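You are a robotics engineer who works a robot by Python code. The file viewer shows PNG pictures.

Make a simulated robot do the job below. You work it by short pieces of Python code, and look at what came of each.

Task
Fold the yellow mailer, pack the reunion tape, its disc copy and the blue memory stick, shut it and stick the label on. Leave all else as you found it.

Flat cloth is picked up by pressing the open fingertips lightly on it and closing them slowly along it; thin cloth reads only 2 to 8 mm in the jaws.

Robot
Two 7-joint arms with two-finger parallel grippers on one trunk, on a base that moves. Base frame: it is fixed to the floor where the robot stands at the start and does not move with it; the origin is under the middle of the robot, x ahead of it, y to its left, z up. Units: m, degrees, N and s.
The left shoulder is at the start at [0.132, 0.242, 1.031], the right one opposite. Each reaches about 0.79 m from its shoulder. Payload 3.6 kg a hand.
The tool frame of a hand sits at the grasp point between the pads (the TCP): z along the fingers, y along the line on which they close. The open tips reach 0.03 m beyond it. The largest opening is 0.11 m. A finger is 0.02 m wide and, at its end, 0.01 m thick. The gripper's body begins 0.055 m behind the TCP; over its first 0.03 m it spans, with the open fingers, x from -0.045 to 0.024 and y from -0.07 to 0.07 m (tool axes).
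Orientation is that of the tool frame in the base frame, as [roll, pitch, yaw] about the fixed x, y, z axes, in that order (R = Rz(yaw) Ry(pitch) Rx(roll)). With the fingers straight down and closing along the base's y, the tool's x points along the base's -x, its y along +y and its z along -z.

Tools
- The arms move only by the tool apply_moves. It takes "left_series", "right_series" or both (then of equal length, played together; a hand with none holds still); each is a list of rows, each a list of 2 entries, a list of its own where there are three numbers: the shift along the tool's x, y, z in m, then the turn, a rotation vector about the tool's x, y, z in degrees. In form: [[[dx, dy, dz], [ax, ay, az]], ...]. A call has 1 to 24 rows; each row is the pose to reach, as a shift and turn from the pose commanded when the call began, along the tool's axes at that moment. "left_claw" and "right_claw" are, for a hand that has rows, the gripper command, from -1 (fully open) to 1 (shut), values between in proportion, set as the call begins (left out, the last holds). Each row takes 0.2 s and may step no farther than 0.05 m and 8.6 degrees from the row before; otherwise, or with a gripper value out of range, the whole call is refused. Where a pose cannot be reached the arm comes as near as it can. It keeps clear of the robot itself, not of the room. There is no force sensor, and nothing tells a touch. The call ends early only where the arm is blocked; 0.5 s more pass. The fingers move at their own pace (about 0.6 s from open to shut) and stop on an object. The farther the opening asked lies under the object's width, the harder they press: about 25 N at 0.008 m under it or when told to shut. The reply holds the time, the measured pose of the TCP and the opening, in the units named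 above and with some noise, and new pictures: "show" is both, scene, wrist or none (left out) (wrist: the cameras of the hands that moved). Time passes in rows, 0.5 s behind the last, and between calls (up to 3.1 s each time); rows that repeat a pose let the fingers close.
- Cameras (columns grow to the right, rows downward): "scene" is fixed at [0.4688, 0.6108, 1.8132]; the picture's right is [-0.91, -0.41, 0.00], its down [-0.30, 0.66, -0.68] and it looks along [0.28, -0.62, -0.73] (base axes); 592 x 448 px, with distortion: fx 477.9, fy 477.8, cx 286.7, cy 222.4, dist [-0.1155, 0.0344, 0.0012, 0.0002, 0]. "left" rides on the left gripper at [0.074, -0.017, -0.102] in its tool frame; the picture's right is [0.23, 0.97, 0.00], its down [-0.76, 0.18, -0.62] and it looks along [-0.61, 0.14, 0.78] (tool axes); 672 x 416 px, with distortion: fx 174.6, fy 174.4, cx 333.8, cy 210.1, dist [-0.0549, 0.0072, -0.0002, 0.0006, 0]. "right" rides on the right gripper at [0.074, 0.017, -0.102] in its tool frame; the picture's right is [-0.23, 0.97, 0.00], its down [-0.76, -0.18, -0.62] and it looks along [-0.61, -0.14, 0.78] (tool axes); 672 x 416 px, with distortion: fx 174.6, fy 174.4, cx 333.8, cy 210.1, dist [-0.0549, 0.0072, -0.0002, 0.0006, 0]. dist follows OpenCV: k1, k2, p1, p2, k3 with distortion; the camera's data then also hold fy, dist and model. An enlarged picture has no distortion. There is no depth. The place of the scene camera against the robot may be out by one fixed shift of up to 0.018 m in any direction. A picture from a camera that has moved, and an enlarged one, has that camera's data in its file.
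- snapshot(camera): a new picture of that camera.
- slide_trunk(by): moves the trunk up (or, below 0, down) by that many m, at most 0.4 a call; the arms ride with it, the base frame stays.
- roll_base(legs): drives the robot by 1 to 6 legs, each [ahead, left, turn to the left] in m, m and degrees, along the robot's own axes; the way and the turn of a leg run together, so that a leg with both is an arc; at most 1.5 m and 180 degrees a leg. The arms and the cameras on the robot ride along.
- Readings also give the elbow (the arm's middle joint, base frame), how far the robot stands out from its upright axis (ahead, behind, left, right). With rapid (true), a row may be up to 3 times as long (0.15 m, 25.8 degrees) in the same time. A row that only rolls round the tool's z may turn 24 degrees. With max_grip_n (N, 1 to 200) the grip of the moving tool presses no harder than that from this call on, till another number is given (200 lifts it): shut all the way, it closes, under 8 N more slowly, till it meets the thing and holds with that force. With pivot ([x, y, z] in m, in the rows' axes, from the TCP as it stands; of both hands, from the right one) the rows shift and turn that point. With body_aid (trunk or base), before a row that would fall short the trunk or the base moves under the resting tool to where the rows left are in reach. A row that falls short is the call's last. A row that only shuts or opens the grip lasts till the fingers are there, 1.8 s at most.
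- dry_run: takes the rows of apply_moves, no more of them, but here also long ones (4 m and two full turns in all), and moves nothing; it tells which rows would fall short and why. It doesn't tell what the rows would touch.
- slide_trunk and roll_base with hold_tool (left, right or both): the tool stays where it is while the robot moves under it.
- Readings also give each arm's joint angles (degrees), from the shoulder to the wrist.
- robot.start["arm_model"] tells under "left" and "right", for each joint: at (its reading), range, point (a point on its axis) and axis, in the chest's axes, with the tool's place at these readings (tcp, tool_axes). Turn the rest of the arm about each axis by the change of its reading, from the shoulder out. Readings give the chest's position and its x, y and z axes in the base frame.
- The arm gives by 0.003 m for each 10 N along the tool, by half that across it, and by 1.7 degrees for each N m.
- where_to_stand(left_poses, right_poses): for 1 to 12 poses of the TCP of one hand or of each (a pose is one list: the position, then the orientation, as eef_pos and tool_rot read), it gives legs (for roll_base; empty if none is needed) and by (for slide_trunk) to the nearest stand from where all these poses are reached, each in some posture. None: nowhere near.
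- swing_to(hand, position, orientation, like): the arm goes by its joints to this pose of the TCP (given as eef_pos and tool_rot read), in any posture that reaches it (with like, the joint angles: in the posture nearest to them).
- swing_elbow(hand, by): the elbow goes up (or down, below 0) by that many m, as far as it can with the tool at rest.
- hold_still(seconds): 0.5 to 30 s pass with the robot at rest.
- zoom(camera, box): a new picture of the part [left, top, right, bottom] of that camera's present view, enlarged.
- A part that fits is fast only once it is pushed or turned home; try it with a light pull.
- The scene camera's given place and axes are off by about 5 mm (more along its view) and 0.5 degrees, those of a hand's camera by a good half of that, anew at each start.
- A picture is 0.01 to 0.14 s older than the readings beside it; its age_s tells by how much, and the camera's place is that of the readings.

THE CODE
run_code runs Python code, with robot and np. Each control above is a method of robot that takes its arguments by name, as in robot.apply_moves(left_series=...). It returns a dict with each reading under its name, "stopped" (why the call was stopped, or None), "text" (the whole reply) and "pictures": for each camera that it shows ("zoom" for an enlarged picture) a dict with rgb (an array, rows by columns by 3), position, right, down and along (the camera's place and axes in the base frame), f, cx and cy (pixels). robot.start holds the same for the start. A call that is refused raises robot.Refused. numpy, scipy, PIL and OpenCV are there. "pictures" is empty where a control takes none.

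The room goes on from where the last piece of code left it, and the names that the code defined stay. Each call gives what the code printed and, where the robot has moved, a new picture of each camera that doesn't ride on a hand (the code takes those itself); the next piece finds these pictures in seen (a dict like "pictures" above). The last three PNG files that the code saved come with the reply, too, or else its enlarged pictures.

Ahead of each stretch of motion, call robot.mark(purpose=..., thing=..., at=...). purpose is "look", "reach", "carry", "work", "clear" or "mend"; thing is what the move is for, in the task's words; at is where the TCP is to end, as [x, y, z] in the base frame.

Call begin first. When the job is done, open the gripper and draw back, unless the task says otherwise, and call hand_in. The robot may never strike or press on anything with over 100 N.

Request:
begin()

```text
The code runs in /workdir/runs/start0.
t: 0.0
left_eef_pos: [0.4244, 0.2281, 0.9915]
left_tool_rot: [-179.9, -0.2, 179.9]
left_width: 0.1102
left_joint angles: [133.8, 56.4, -88.0, 124.7, 159.5, -125.6, 115.2]
left_elbow: [0.3117, 0.4861, 1.1166]
right_eef_pos: [0.3862, -0.143, 0.9665]
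right_tool_rot: [-179.9, -0.1, 180.0]
right_width: 0.1097
right_joint angles: [130.3, 42.2, -85.2, 131.4, -102.6, 114.7, -127.3]
right_elbow: [0.3645, -0.4292, 1.1283]
trunk travel left (down, up): [-0.15, 0.613]
robot x, y, heading: [-0.0007, -0.0008, 0.1]
stands out: [0.483, 0.276, 0.548, 0.493]
chest position: [0.1121, 0.0002, 1.0367]
chest axes: [[0.9497, 0.0, -0.3132], [0.0, 1.0, 0.0], [0.3132, 0.0, 0.9497]]
at 0 s; pictures: scene
```

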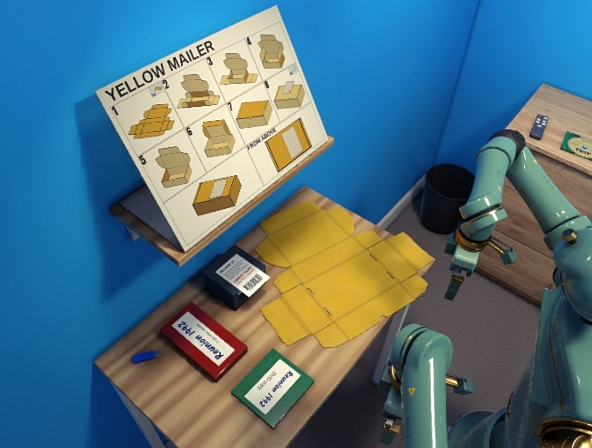

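```python
from PIL import Image
print(robot.start.keys())
print({k:(v if k!='rgb' else v.shape) for k,v in robot.start['pictures']['scene'].items()})
def Z(cam,box,name=None):
    r=robot.zoom(camera=cam,box=box)
    p=r['pictures']['zoom']
    if name: Image.fromarray(p['rgb']).save(name)
    return p
z1=Z('scene',[90,0,340,260],'z1.png')
z2=Z('scene',[240,180,450,360],'z2.png')
z3=Z('scene',[110,230,330,440],'z3.png')
print({k:(v if k!='rgb' else v.shape) for k,v in z1.items()})
print(robot.start['arm_model'])
```

```text
dict_keys(['stopped', 'text', 't', 'left_eef_pos', 'left_tool_rot', 'left_width', 'left_joint angles', 'left_elbow', 'right_eef_pos', 'right_tool_rot', 'right_width', 'right_joint angles', 'right_elbow', 'trunk travel left (down, up)', 'robot x, y, heading', 'stands out', 'chest position', 'chest axes', 'pictures', 'arm_model'])
{'position': array([0.4688, 0.6108, 1.8132]), 'right': array([-0.9102, -0.4142,  0.    ]), 'down': array([-0.302 ,  0.6635, -0.6845]), 'along': array([ 0.2835, -0.623 , -0.729 ]), 'f': 477.9, 'cx': 286.7, 'cy': 222.4, 'fy': 477.8, 'dist': array([-0.1155,  0.0344,  0.0012,  0.0002,  0.    ]), 'model': 'radial', 'age_s': 0.117, 'rgb': (448, 592, 3)}
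{'position': array([0.4688, 0.6108, 1.8132]), 'right': array([-0.9102, -0.4142,  0.    ]), 'down': array([-0.302 ,  0.6635, -0.6845]), 'along': array([ 0.2835, -0.623 , -0.729 ]), 'f': 793.6, 'cx': 421.4, 'cy': 386.8, 'age_s': 0.117, 'rgb': (450, 592, 3)}
{'left': {'at': [133.83, 56.4, -88.01, 124.66, 159.48, -125.56, 115.17], 'range': [[-66.0, 170.0], [-23.0, 147.0], [-147.0, 147.0], [2.0, 144.0], [-164.0, 164.0], [-164.0, 164.0], [-172.0, 172.0]], 'point': [[0.0193, 0.1736, 0.0001], [0.0193, 0.2417, 0.0001], [0.0566, 0.3196, 0.036], [0.1605, 0.4854, 0.1373], [0.2024, 0.4106, 0.182], [0.2508, 0.2288, 0.2363], [0.268, 0.2288, 0.184]], 'axis': [[0.0, -1.0, 0.0], [-0.693, 0.0, 0.721], [-0.399, -0.8329, -0.3835], [0.7134, -0.0192, -0.7005], [-0.2469, 0.9286, -0.2769], [-0.9011, 0.3676, 0.23], [-0.3127, -0.0001, 0.9499]], 'slides': [False, False, False, False, False, False, False], 'tcp': [0.3102, 0.2288, 0.0558], 'tool_axes': [[-0.9499, -0.0009, -0.3127], [-0.0009, 1.0, -0.0001], [0.3127, 0.0001, -0.9499]]}, 'right': {'at': [130.31, 42.17, -85.2, 131.39, -102.64, 114.71, -127.27], 'range': [[-66.0, 170.0], [-23.0, 147.0], [-147.0, 147.0], [2.0, 144.0], [-164.0, 164.0], [-164.0, 164.0], [-172.0, 172.0]], 'point': [[0.0193, -0.1737, 0.0001], [0.0193, -0.2418, 0.0001], [0.0721, -0.3046, 0.045], [0.2088, -0.4297, 0.1643], [0.227, -0.3381, 0.1895], [0.2208, -0.1427, 0.2004], [0.238, -0.1427, 0.1481]], 'axis': [[0.0, -1.0, 0.0], [0.6474, 0.0, -0.7621], [0.5649, -0.6713, 0.4798], [-0.6879, -0.062, 0.7231], [-0.0316, 0.998, 0.0555], [-0.4982, 0.5238, -0.691], [0.3127, -0.0007, -0.9498]], 'slides': [False, False, False, False, False, False, False], 'tcp': [0.2802, -0.1428, 0.0199], 'tool_axes': [[-0.9498, -0.0004, -0.3127], [-0.0002, 1.0, -0.0008], [0.3127, -0.0007, -0.9498]]}}
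at 0 s; pictures: z1.png, z2.png, z3.png
```

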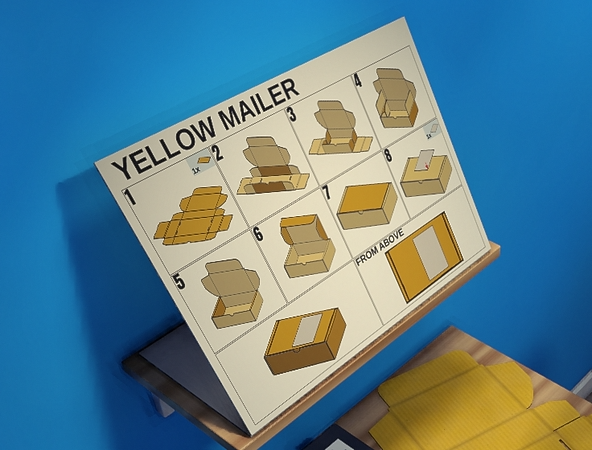

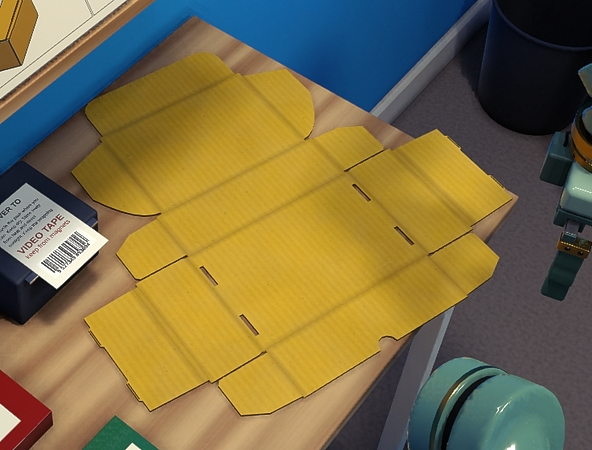

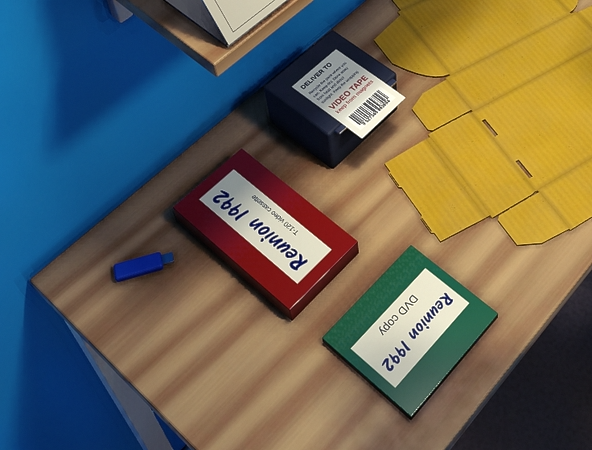

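```python
import cv2
a=Z('scene',[110,65,230,150]); b=Z('scene',[205,15,315,105]); c=Z('scene',[140,115,250,205]); d=Z('scene',[220,55,320,135]); e=Z('scene',[180,105,330,225])
def up(p,s=1.5): return cv2.resize(p['rgb'],None,fx=s,fy=s,interpolation=cv2.INTER_CUBIC)
def hcat(l):
    h=max(i.shape[0] for i in l)
    return np.hstack([np.pad(i,((0,h-i.shape[0]),(0,0),(0,0))) for i in l])
Image.fromarray(hcat([up(a),up(b)])).save('z1.png')
Image.fromarray(hcat([up(c),up(d)])).save('z2.png')
Image.fromarray(up(e,2)).save('z3.png')
```

```text
at 0 s; pictures: z1.png, z2.png, z3.png
```

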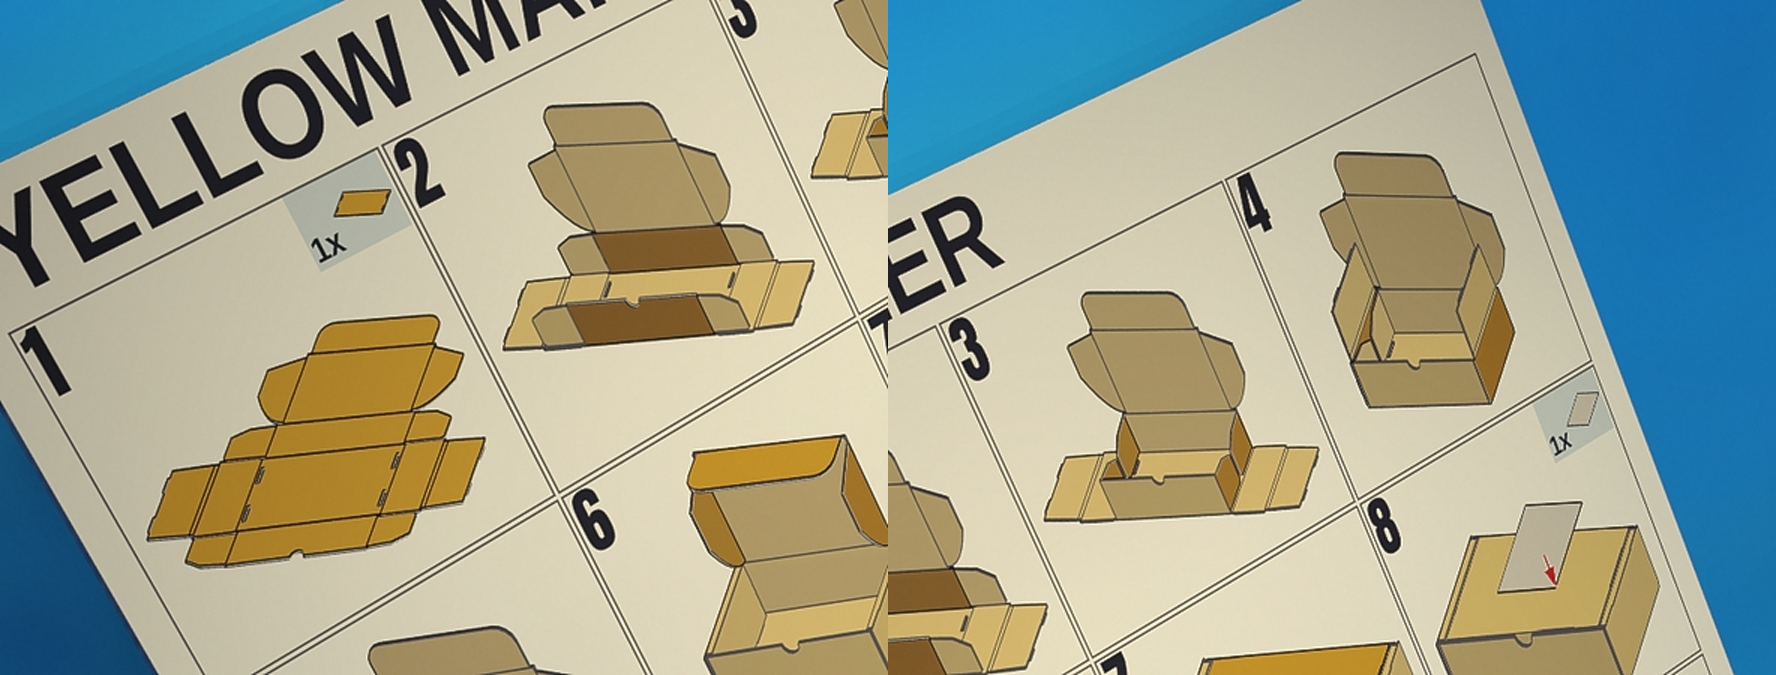

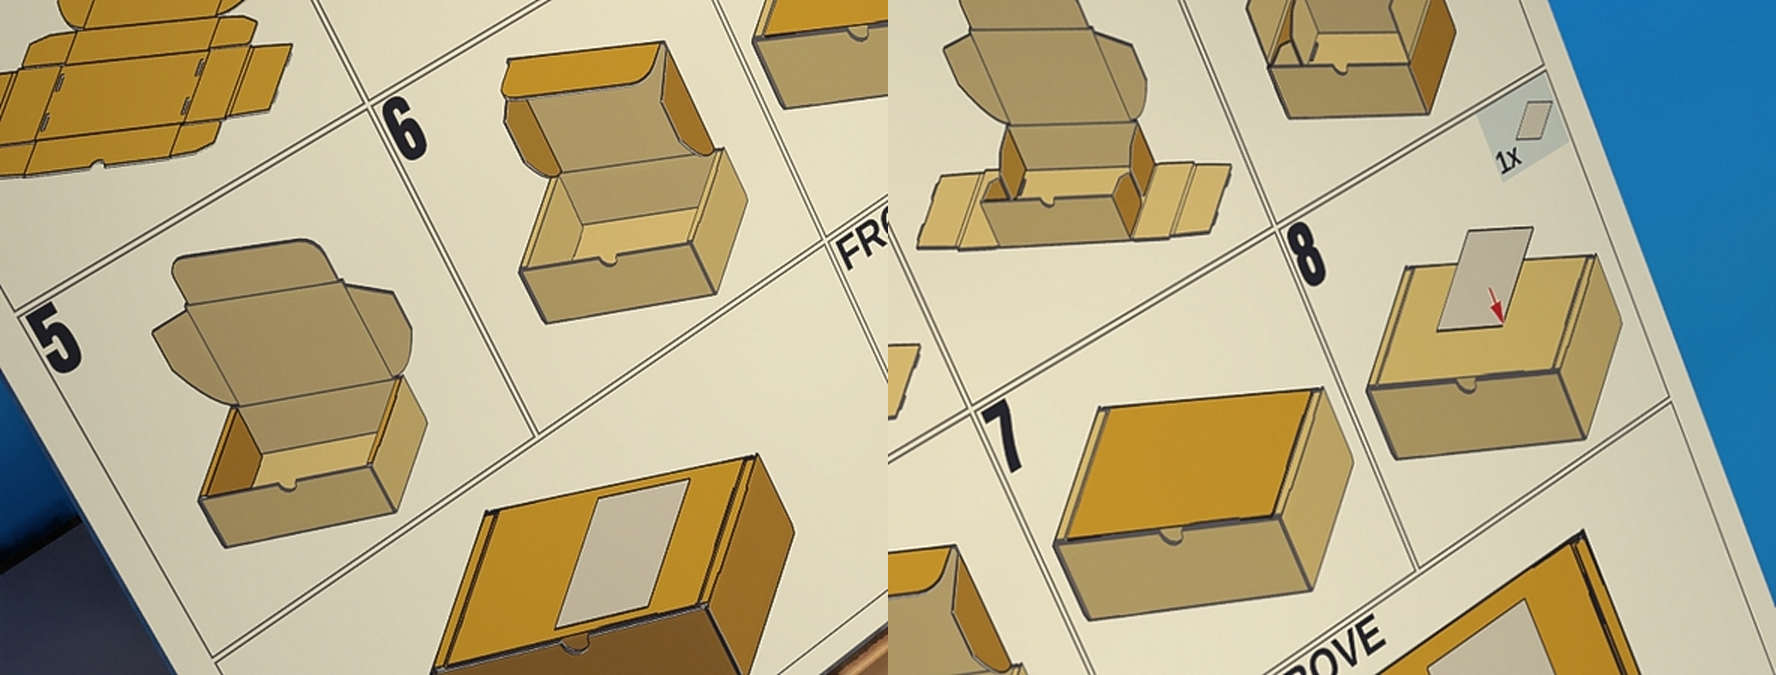

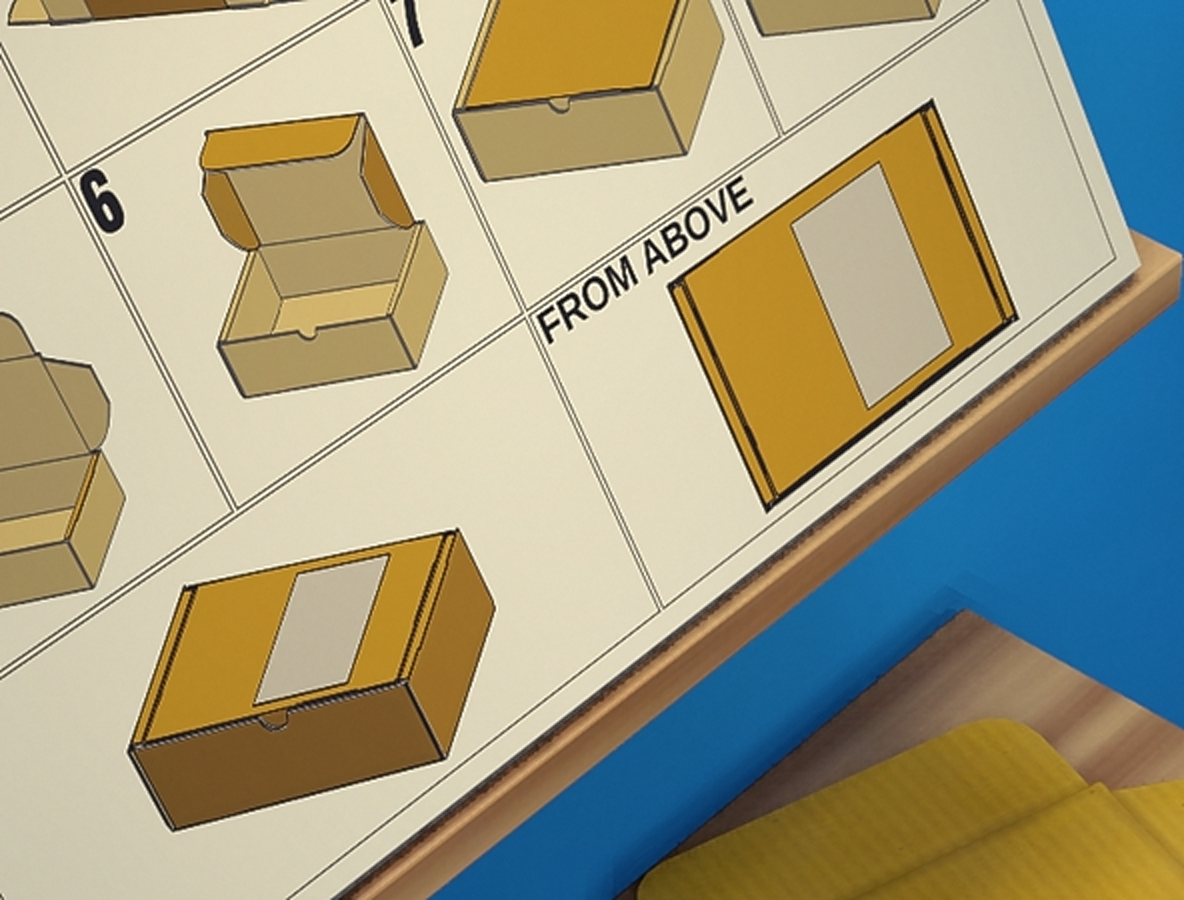

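```python
from scipy.spatial.transform import Rotation as Rot
def snap(cam,name=None):
    r=robot.snapshot(camera=cam)
    p=r['pictures'][cam]
    if name: Image.fromarray(p['rgb']).save(name)
    return p
def ray(p,uv):
    uv=np.array(uv,float).reshape(-1,2)
    K=np.array([[p['f'],0,p['cx']],[0,p.get('fy',p['f']),p['cy']],[0,0,1]])
    d=p.get('dist',None)
    if d is None: n=(uv-[p['cx'],p['cy']])/[K[0,0],K[1,1]]
    else: n=cv2.undistortPointsIter(uv.reshape(-1,1,2),K,np.array(d,float),None,None,(cv2.TERM_CRITERIA_COUNT|cv2.TERM_CRITERIA_EPS,100,1e-9)).reshape(-1,2)
    v=n[:,:1]*p['right']+n[:,1:]*p['down']+p['along']
    return v/np.linalg.norm(v,axis=1,keepdims=True)
def onz(p,uv,z):
    v=ray(p,uv); t=(z-p['position'][2])/v[:,2]
    return np.squeeze(p['position']+v*t[:,None])
def proj(p,X):
    X=np.array(X,float).reshape(-1,3)-p['position']
    x=X@p['right'];y=X@p['down'];z=X@p['along']
    a=x/z;b=y/z
    d=p.get('dist',None)
    if d is not None:
        r2=a*a+b*b;k=1+d[0]*r2+d[1]*r2*r2+d[4]*r2**3
        a,b=a*k+2*d[2]*a*b+d[3]*(r2+2*a*a), b*k+d[2]*(r2+2*b*b)+2*d[3]*a*b
    return np.squeeze(np.c_[a*p['f']+p['cx'],b*p.get('fy',p['f'])+p['cy']])
def tri(obs):
    A=np.zeros((3,3));b=np.zeros(3)
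    for p,uv in obs:
        v=ray(p,uv)[0];M=np.eye(3)-np.outer(v,v);A+=M;b+=M@p['position']
    X=np.linalg.solve(A,b)
    res=[np.linalg.norm((np.eye(3)-np.outer(ray(p,uv)[0],ray(p,uv)[0]))@(X-p['position'])) for p,uv in obs]
    return X,np.round(res,4)
np.set_printoptions(precision=4,suppress=True,linewidth=160)
L0=snap('left');R0=snap('right')
Image.fromarray(up(L0,2)).save('z1.png');Image.fromarray(up(R0,2)).save('z2.png')
for p in (L0,R0): print({k:v for k,v in p.items() if k!='rgb'})
```

```text
{'position': array([0.3519, 0.2122, 1.0946]), 'right': array([-0.2271,  0.9738,  0.0005]), 'down': array([0.763 , 0.1777, 0.6215]), 'along': array([ 0.6053,  0.1416, -0.7834]), 'f': 174.6, 'cx': 333.8, 'cy': 210.1, 'fy': 174.4, 'dist': array([-0.0549,  0.0072, -0.0002,  0.0006,  0.    ]), 'model': 'radial', 'age_s': 0.047}
{'position': array([ 0.3138, -0.1248,  1.0692]), 'right': array([0.2262, 0.974 , 0.0008]), 'down': array([ 0.763 , -0.1776,  0.6216]), 'along': array([ 0.6056, -0.1401, -0.7833]), 'f': 174.6, 'cx': 333.8, 'cy': 210.1, 'fy': 174.4, 'dist': array([-0.0549,  0.0072, -0.0002,  0.0006,  0.    ]), 'model': 'radial', 'age_s': 0.022}
at 0 s; pictures: z1.png, z2.png
```

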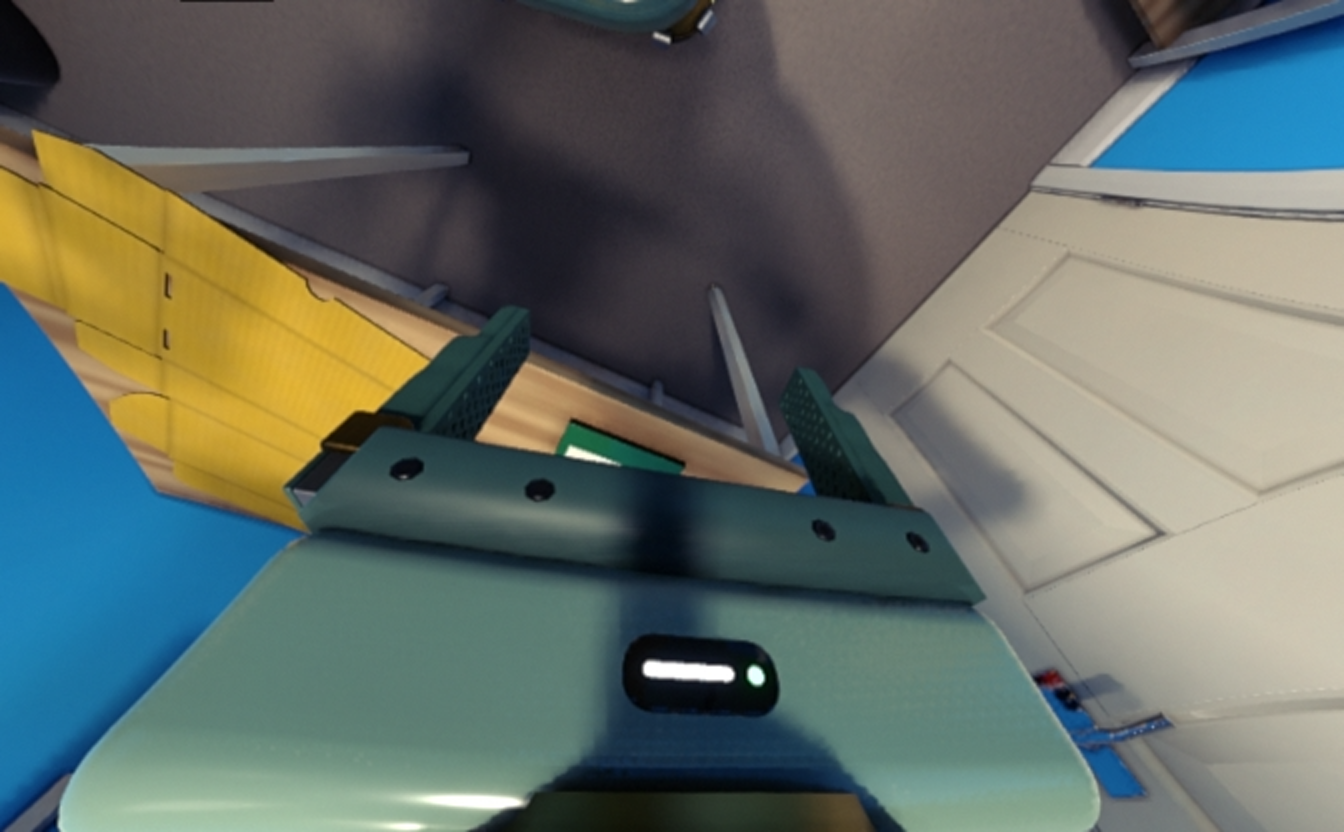

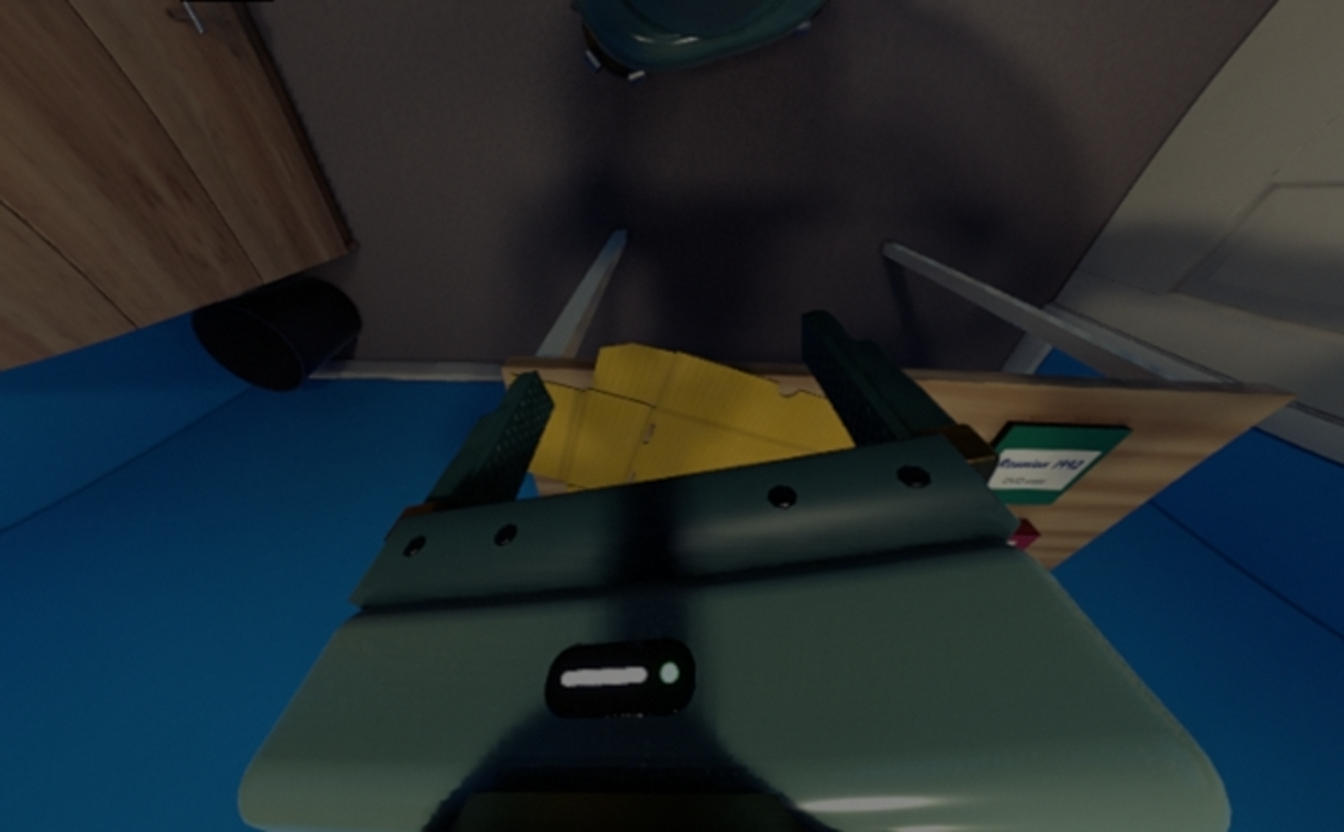

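```python
zl=Z('left',[0,50,200,250]); zr=Z('right',[250,150,450,260]); 
zs=Z('scene',[330,215,445,330])
for p in (zl,zr,zs): print(p['rgb'].shape,p['f'],p['cx'],p['cy'])
def gam(im,g=0.6): return (255*(im/255.)**g).astype(np.uint8)
Image.fromarray(up(zl,2)).save('z1.png');Image.fromarray(gam(up(zr,2))).save('z2.png');Image.fromarray(up(zs,2)).save('z3.png')
```

```text
(416, 672, 3) 325.1 705.8 332.7
(416, 672, 3) 572.1 280.0 225.2
(450, 592, 3) 1839.5 -97.4 28.9
at 0 s; pictures: z1.png, z2.png, z3.png
```

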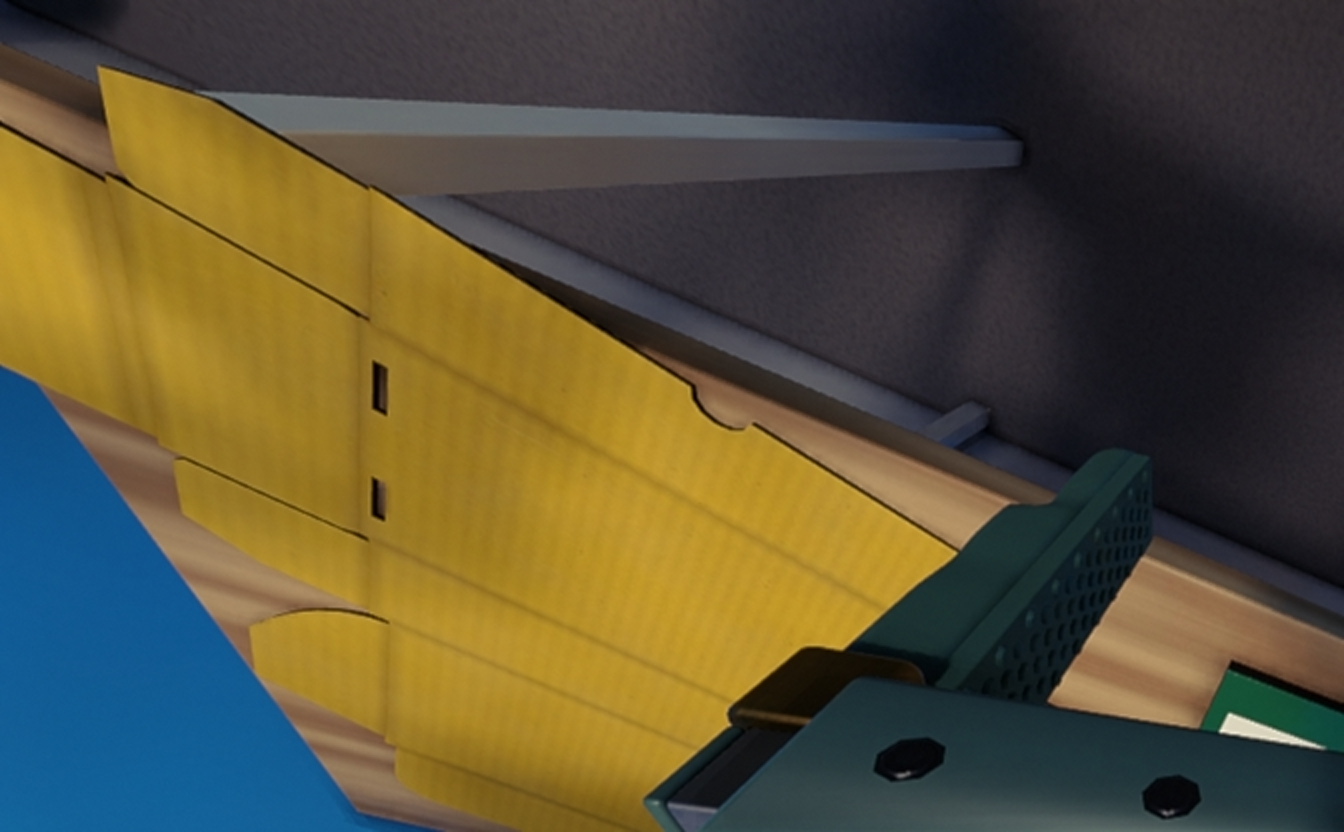

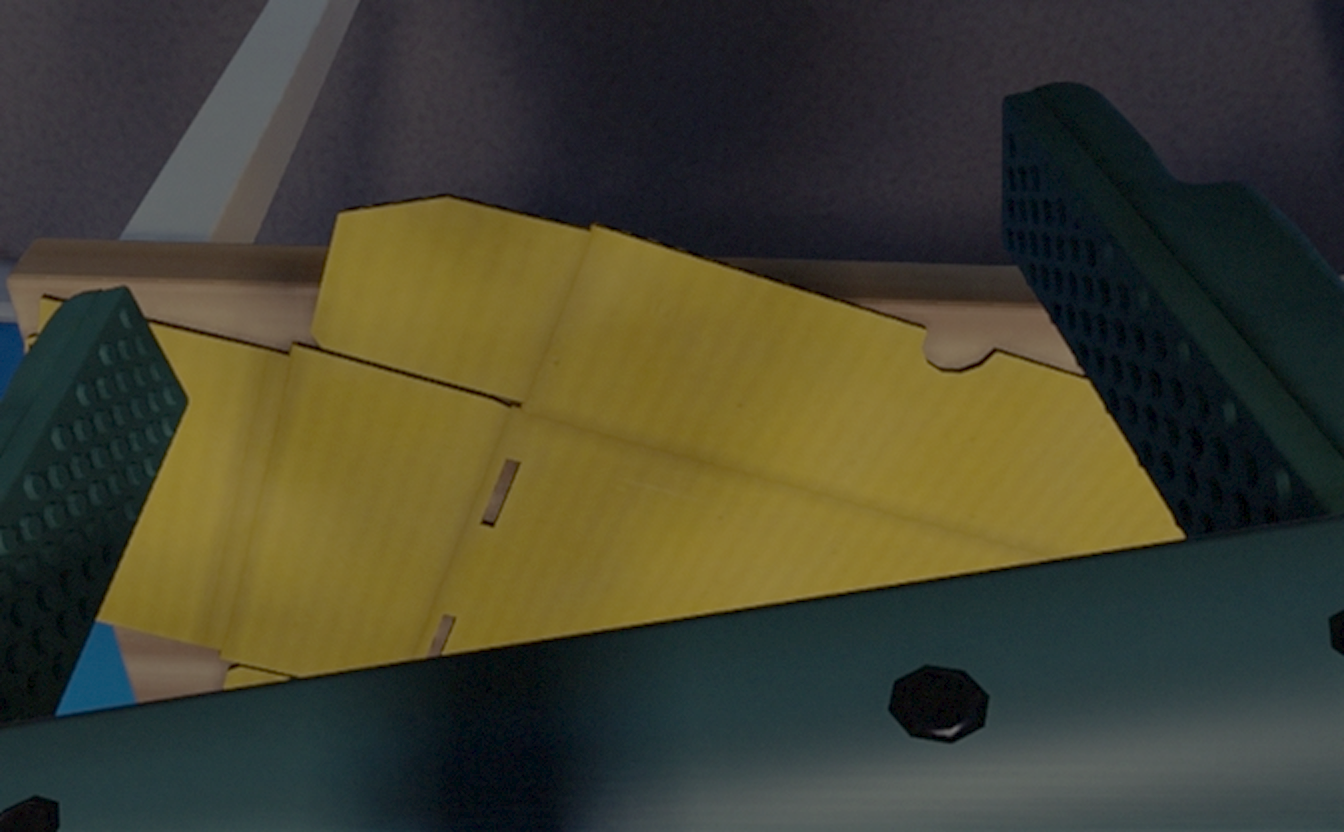

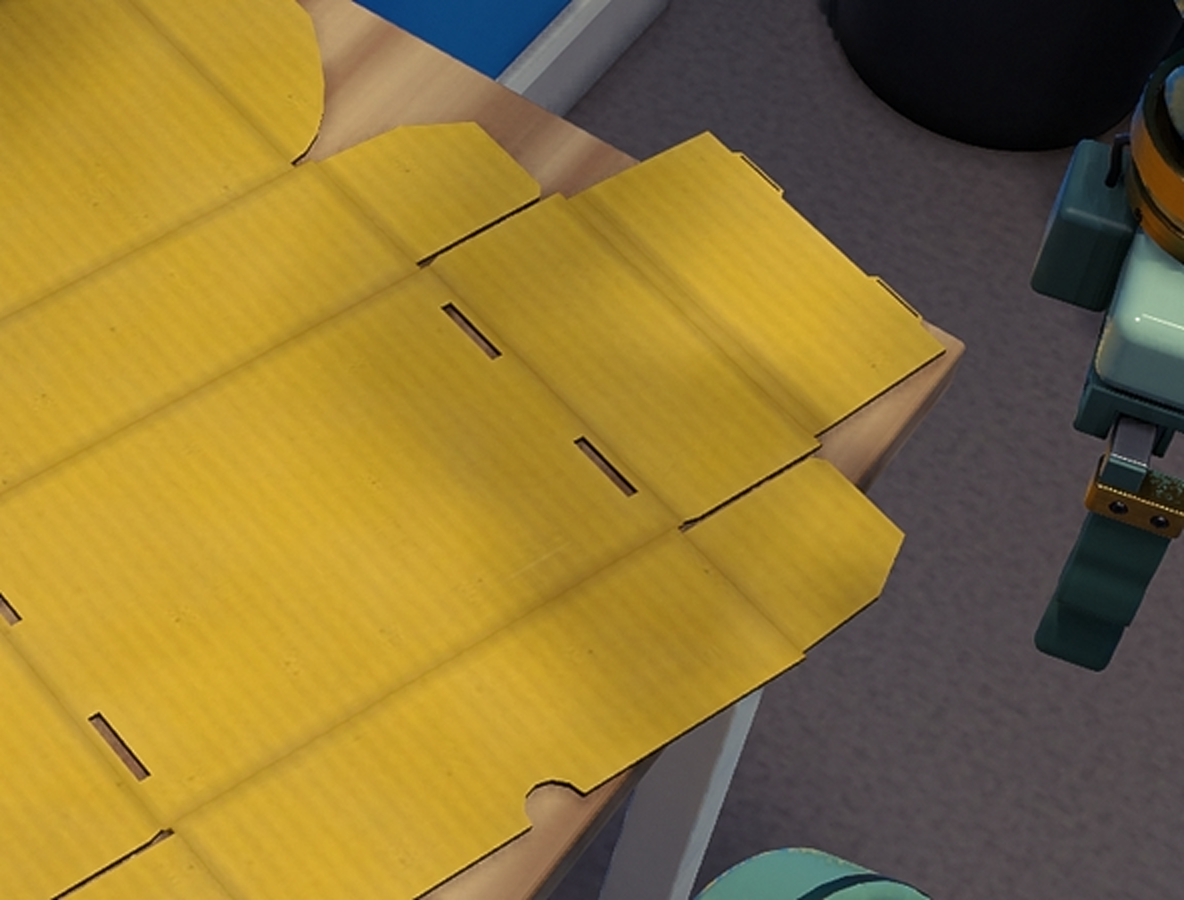

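```python
def h(u,v,s=2): return ((u+.5)/s-.5,(v+.5)/s-.5)
pts={'earR_tip':[(99,67),(338,213),(904,535)],
'earR_c':[(210,98),(448,196),(880,595)],
'frontR':[(371,186),(593,225),(805,656)],
'notchR':[(692,385),(926,327),(584,794)],
'notchL':[(752,424),(995,350),(530,826)],
'slotRn':[(380,388),(501,492),(605,466)],
'cornerRn':[(367,319),(521,405),(681,529)],
'wallRn':[(107,174),(293,343),(821,443)]}
for k,(a,b,c) in pts.items():
    X,res=tri([(zl,h(*a)),(zr,h(*b))]); X2,res2=tri([(zl,h(*a)),(zr,h(*b)),(zs,h(*c))])
    print(k,X,res,X2,res2,onz(zs,h(*c),X[2])-X)
```

```text
earR_tip [ 0.4287 -0.2085  0.8078] [0.0005 0.0005] [ 0.4317 -0.2095  0.8033] [0.0041 0.0007 0.0047] [0.0065 0.0069 0.    ]
earR_c [ 0.4302 -0.1803  0.8079] [0.0008 0.0008] [ 0.4333 -0.1812  0.8034] [0.0042 0.0003 0.0044] [0.0067 0.0061 0.    ]
frontR [ 0.4467 -0.1471  0.8067] [0.0007 0.0007] [ 0.45   -0.1477  0.8023] [0.0043 0.0003 0.0043] [0.0068 0.0059 0.    ]
notchR [ 0.4971 -0.066   0.8063] [0.0007 0.0007] [ 0.5011 -0.0661  0.8022] [0.0041 0.0011 0.0039] [0.0073 0.0047 0.    ]
notchL [ 0.5093 -0.0477  0.806 ] [0.0005 0.0005] [ 0.5134 -0.0477  0.802 ] [0.0039 0.0013 0.0037] [ 0.0072  0.0045 -0.    ]
slotRn [ 0.5269 -0.1925  0.8078] [0.0002 0.0002] [ 0.5314 -0.1944  0.8031] [0.0039 0.0007 0.0037] [0.0072 0.0044 0.    ]
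cornerRn [ 0.4971 -0.1787  0.8076] [0.0003 0.0003] [ 0.5009 -0.1799  0.8031] [0.0039 0.0004 0.0039] [0.0066 0.0054 0.    ]
wallRn [ 0.4629 -0.2338  0.8074] [0.0003 0.0003] [ 0.4665 -0.2358  0.8028] [0.0039 0.0005 0.0043] [ 0.0068  0.0055 -0.    ]
at 0 s; pictures: none, as the robot has not moved
```

```python
SC=np.array([-0.007,-0.0052,0.0])
def fix(p):
    q=dict(p); q['position']=p['position']+SC; return q
def ZS(box): return fix(Z('scene',box))
def ortho(ps,z,xr,yr,res=0.0005,R=np.eye(2),o=np.zeros(2),grid=0.05,lab=True):
    xs=np.arange(xr[1],xr[0],-res); ys=np.arange(yr[1],yr[0],-res)
    Xg,Yg=np.meshgrid(xs,ys,indexing='ij')
    W=np.c_[Xg.ravel(),Yg.ravel()]@R.T+o
    P=np.c_[W,np.full(Xg.size,z)]
    out=np.zeros(Xg.shape+(3,),np.uint8)
    for p in ps:
        uv=proj(p,P).astype(np.float32).reshape(Xg.shape+(2,))
        im=cv2.remap(p['rgb'],uv[...,0],uv[...,1],cv2.INTER_CUBIC)
        H,Wd=p['rgb'].shape[:2]
        m=(uv[...,0]>=0)&(uv[...,0]<Wd-1)&(uv[...,1]>=0)&(uv[...,1]<H-1)&(((P-p['position'])@p['along']).reshape(Xg.shape)>0.01)
        out[m]=im[m]
    if grid:
        ov=out.copy()
        for x in np.arange(np.ceil(xr[0]/grid)*grid,xr[1],grid):
            r=int(round((xr[1]-x)/res)); cv2.line(ov,(0,r),(out.shape[1],r),(255,255,255),1); cv2.putText(out,'%.2f'%x,(2,r-2),0,0.45,(255,255,255),1); cv2.putText(ov,'%.2f'%x,(2,r-2),0,0.45,(255,255,255),1)
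        for y in np.arange(np.ceil(yr[0]/grid)*grid,yr[1],grid):
            c=int(round((yr[1]-y)/res)); cv2.line(ov,(c,0),(c,out.shape[0]),(255,255,255),1); cv2.putText(out,'%.2f'%y,(c+2,12),0,0.45,(255,255,255),1); cv2.putText(ov,'%.2f'%y,(c+2,12),0,0.45,(255,255,255),1)
        out=cv2.addWeighted(out,0.7,ov,0.3,0)
    return out
tiles=[ZS([x,y,x+130,y+100]) for y in (170,260,348) for x in (85,205,325)]
S0=fix(snap('scene'))
im=ortho([S0]+tiles,0.807,(0.38,1.05),(-0.40,0.70),res=0.0007)
Image.fromarray(im).save('z1.png')
```

```text
at 0 s; pictures: z1.png
```

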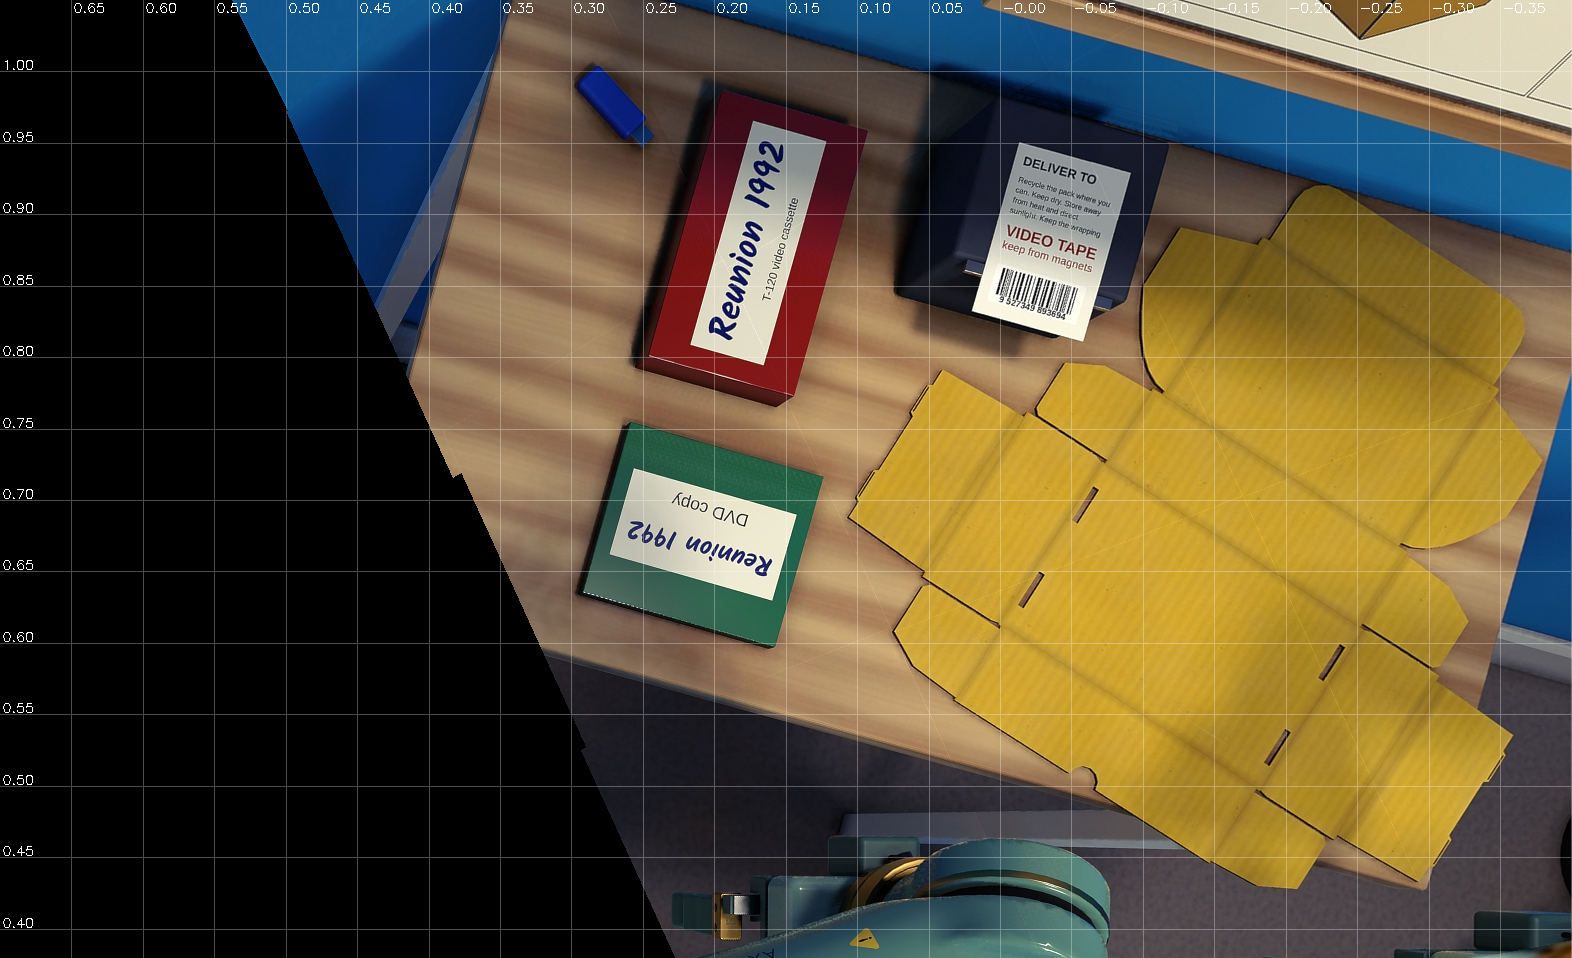

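```python
def R2(a): a=np.radians(a); return np.array([[np.cos(a),-np.sin(a)],[np.sin(a),np.cos(a)]])
BO=np.array([0.612,-0.1267]); BA=-32.6
tiles=[ZS([x,y,x+99,y+75]) for y in (190,245,290) for x in (245,295,345)]
im=ortho([S0]+tiles,0.807,(-0.17,0.36),(-0.29,0.29),res=0.0004,R=R2(BA),o=BO)
Image.fromarray(im).save('z1.png'); print(im.shape)
```

```text
(1325, 1450, 3)
at 0 s; pictures: z1.png
```

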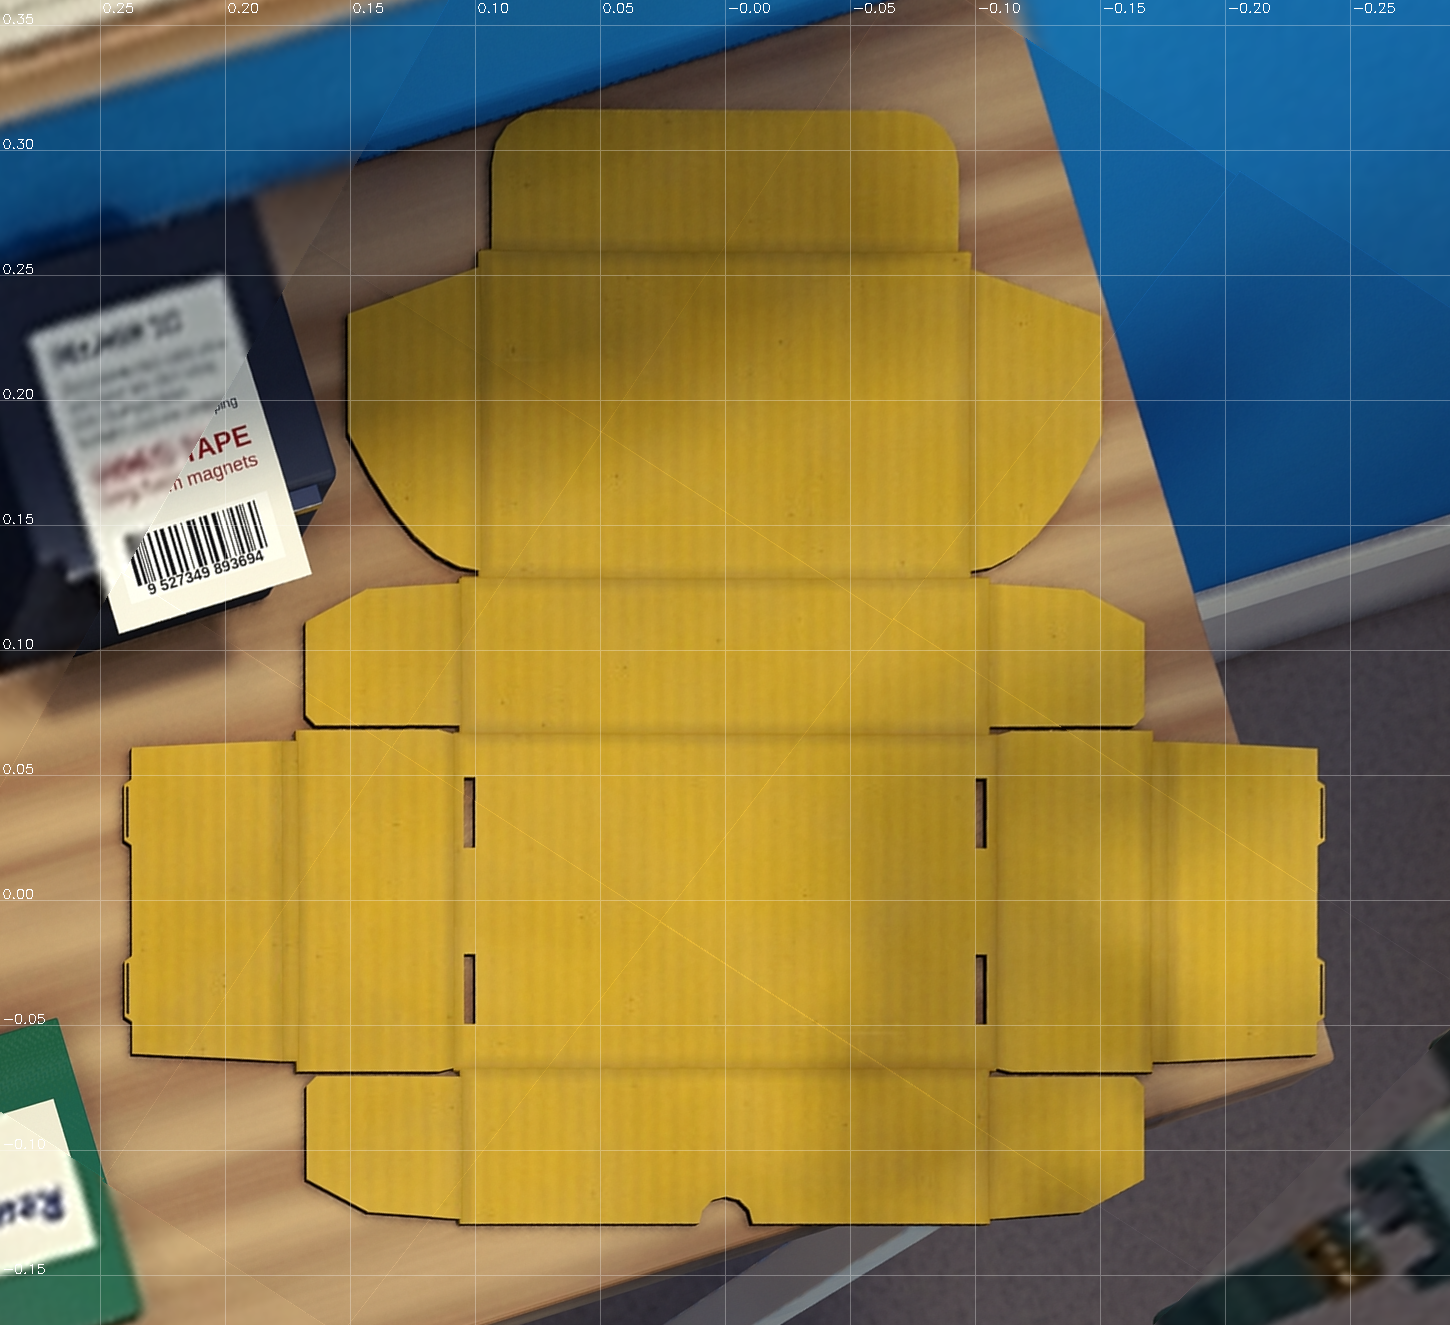

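```python
g1=ZS([410,195,540,305]); g2=ZS([360,320,500,440]); g3=ZS([190,225,290,315]); g4=ZS([100,170,220,280]); g5=ZS([280,110,380,200])
Image.fromarray(hcat([up(g1),up(g2)])).save('z1.png')
Image.fromarray(up(g3,2)).save('z2.png')
Image.fromarray(hcat([up(g4),up(g5)])).save('z3.png')
```

```text
at 0 s; pictures: z1.png, z2.png, z3.png
```

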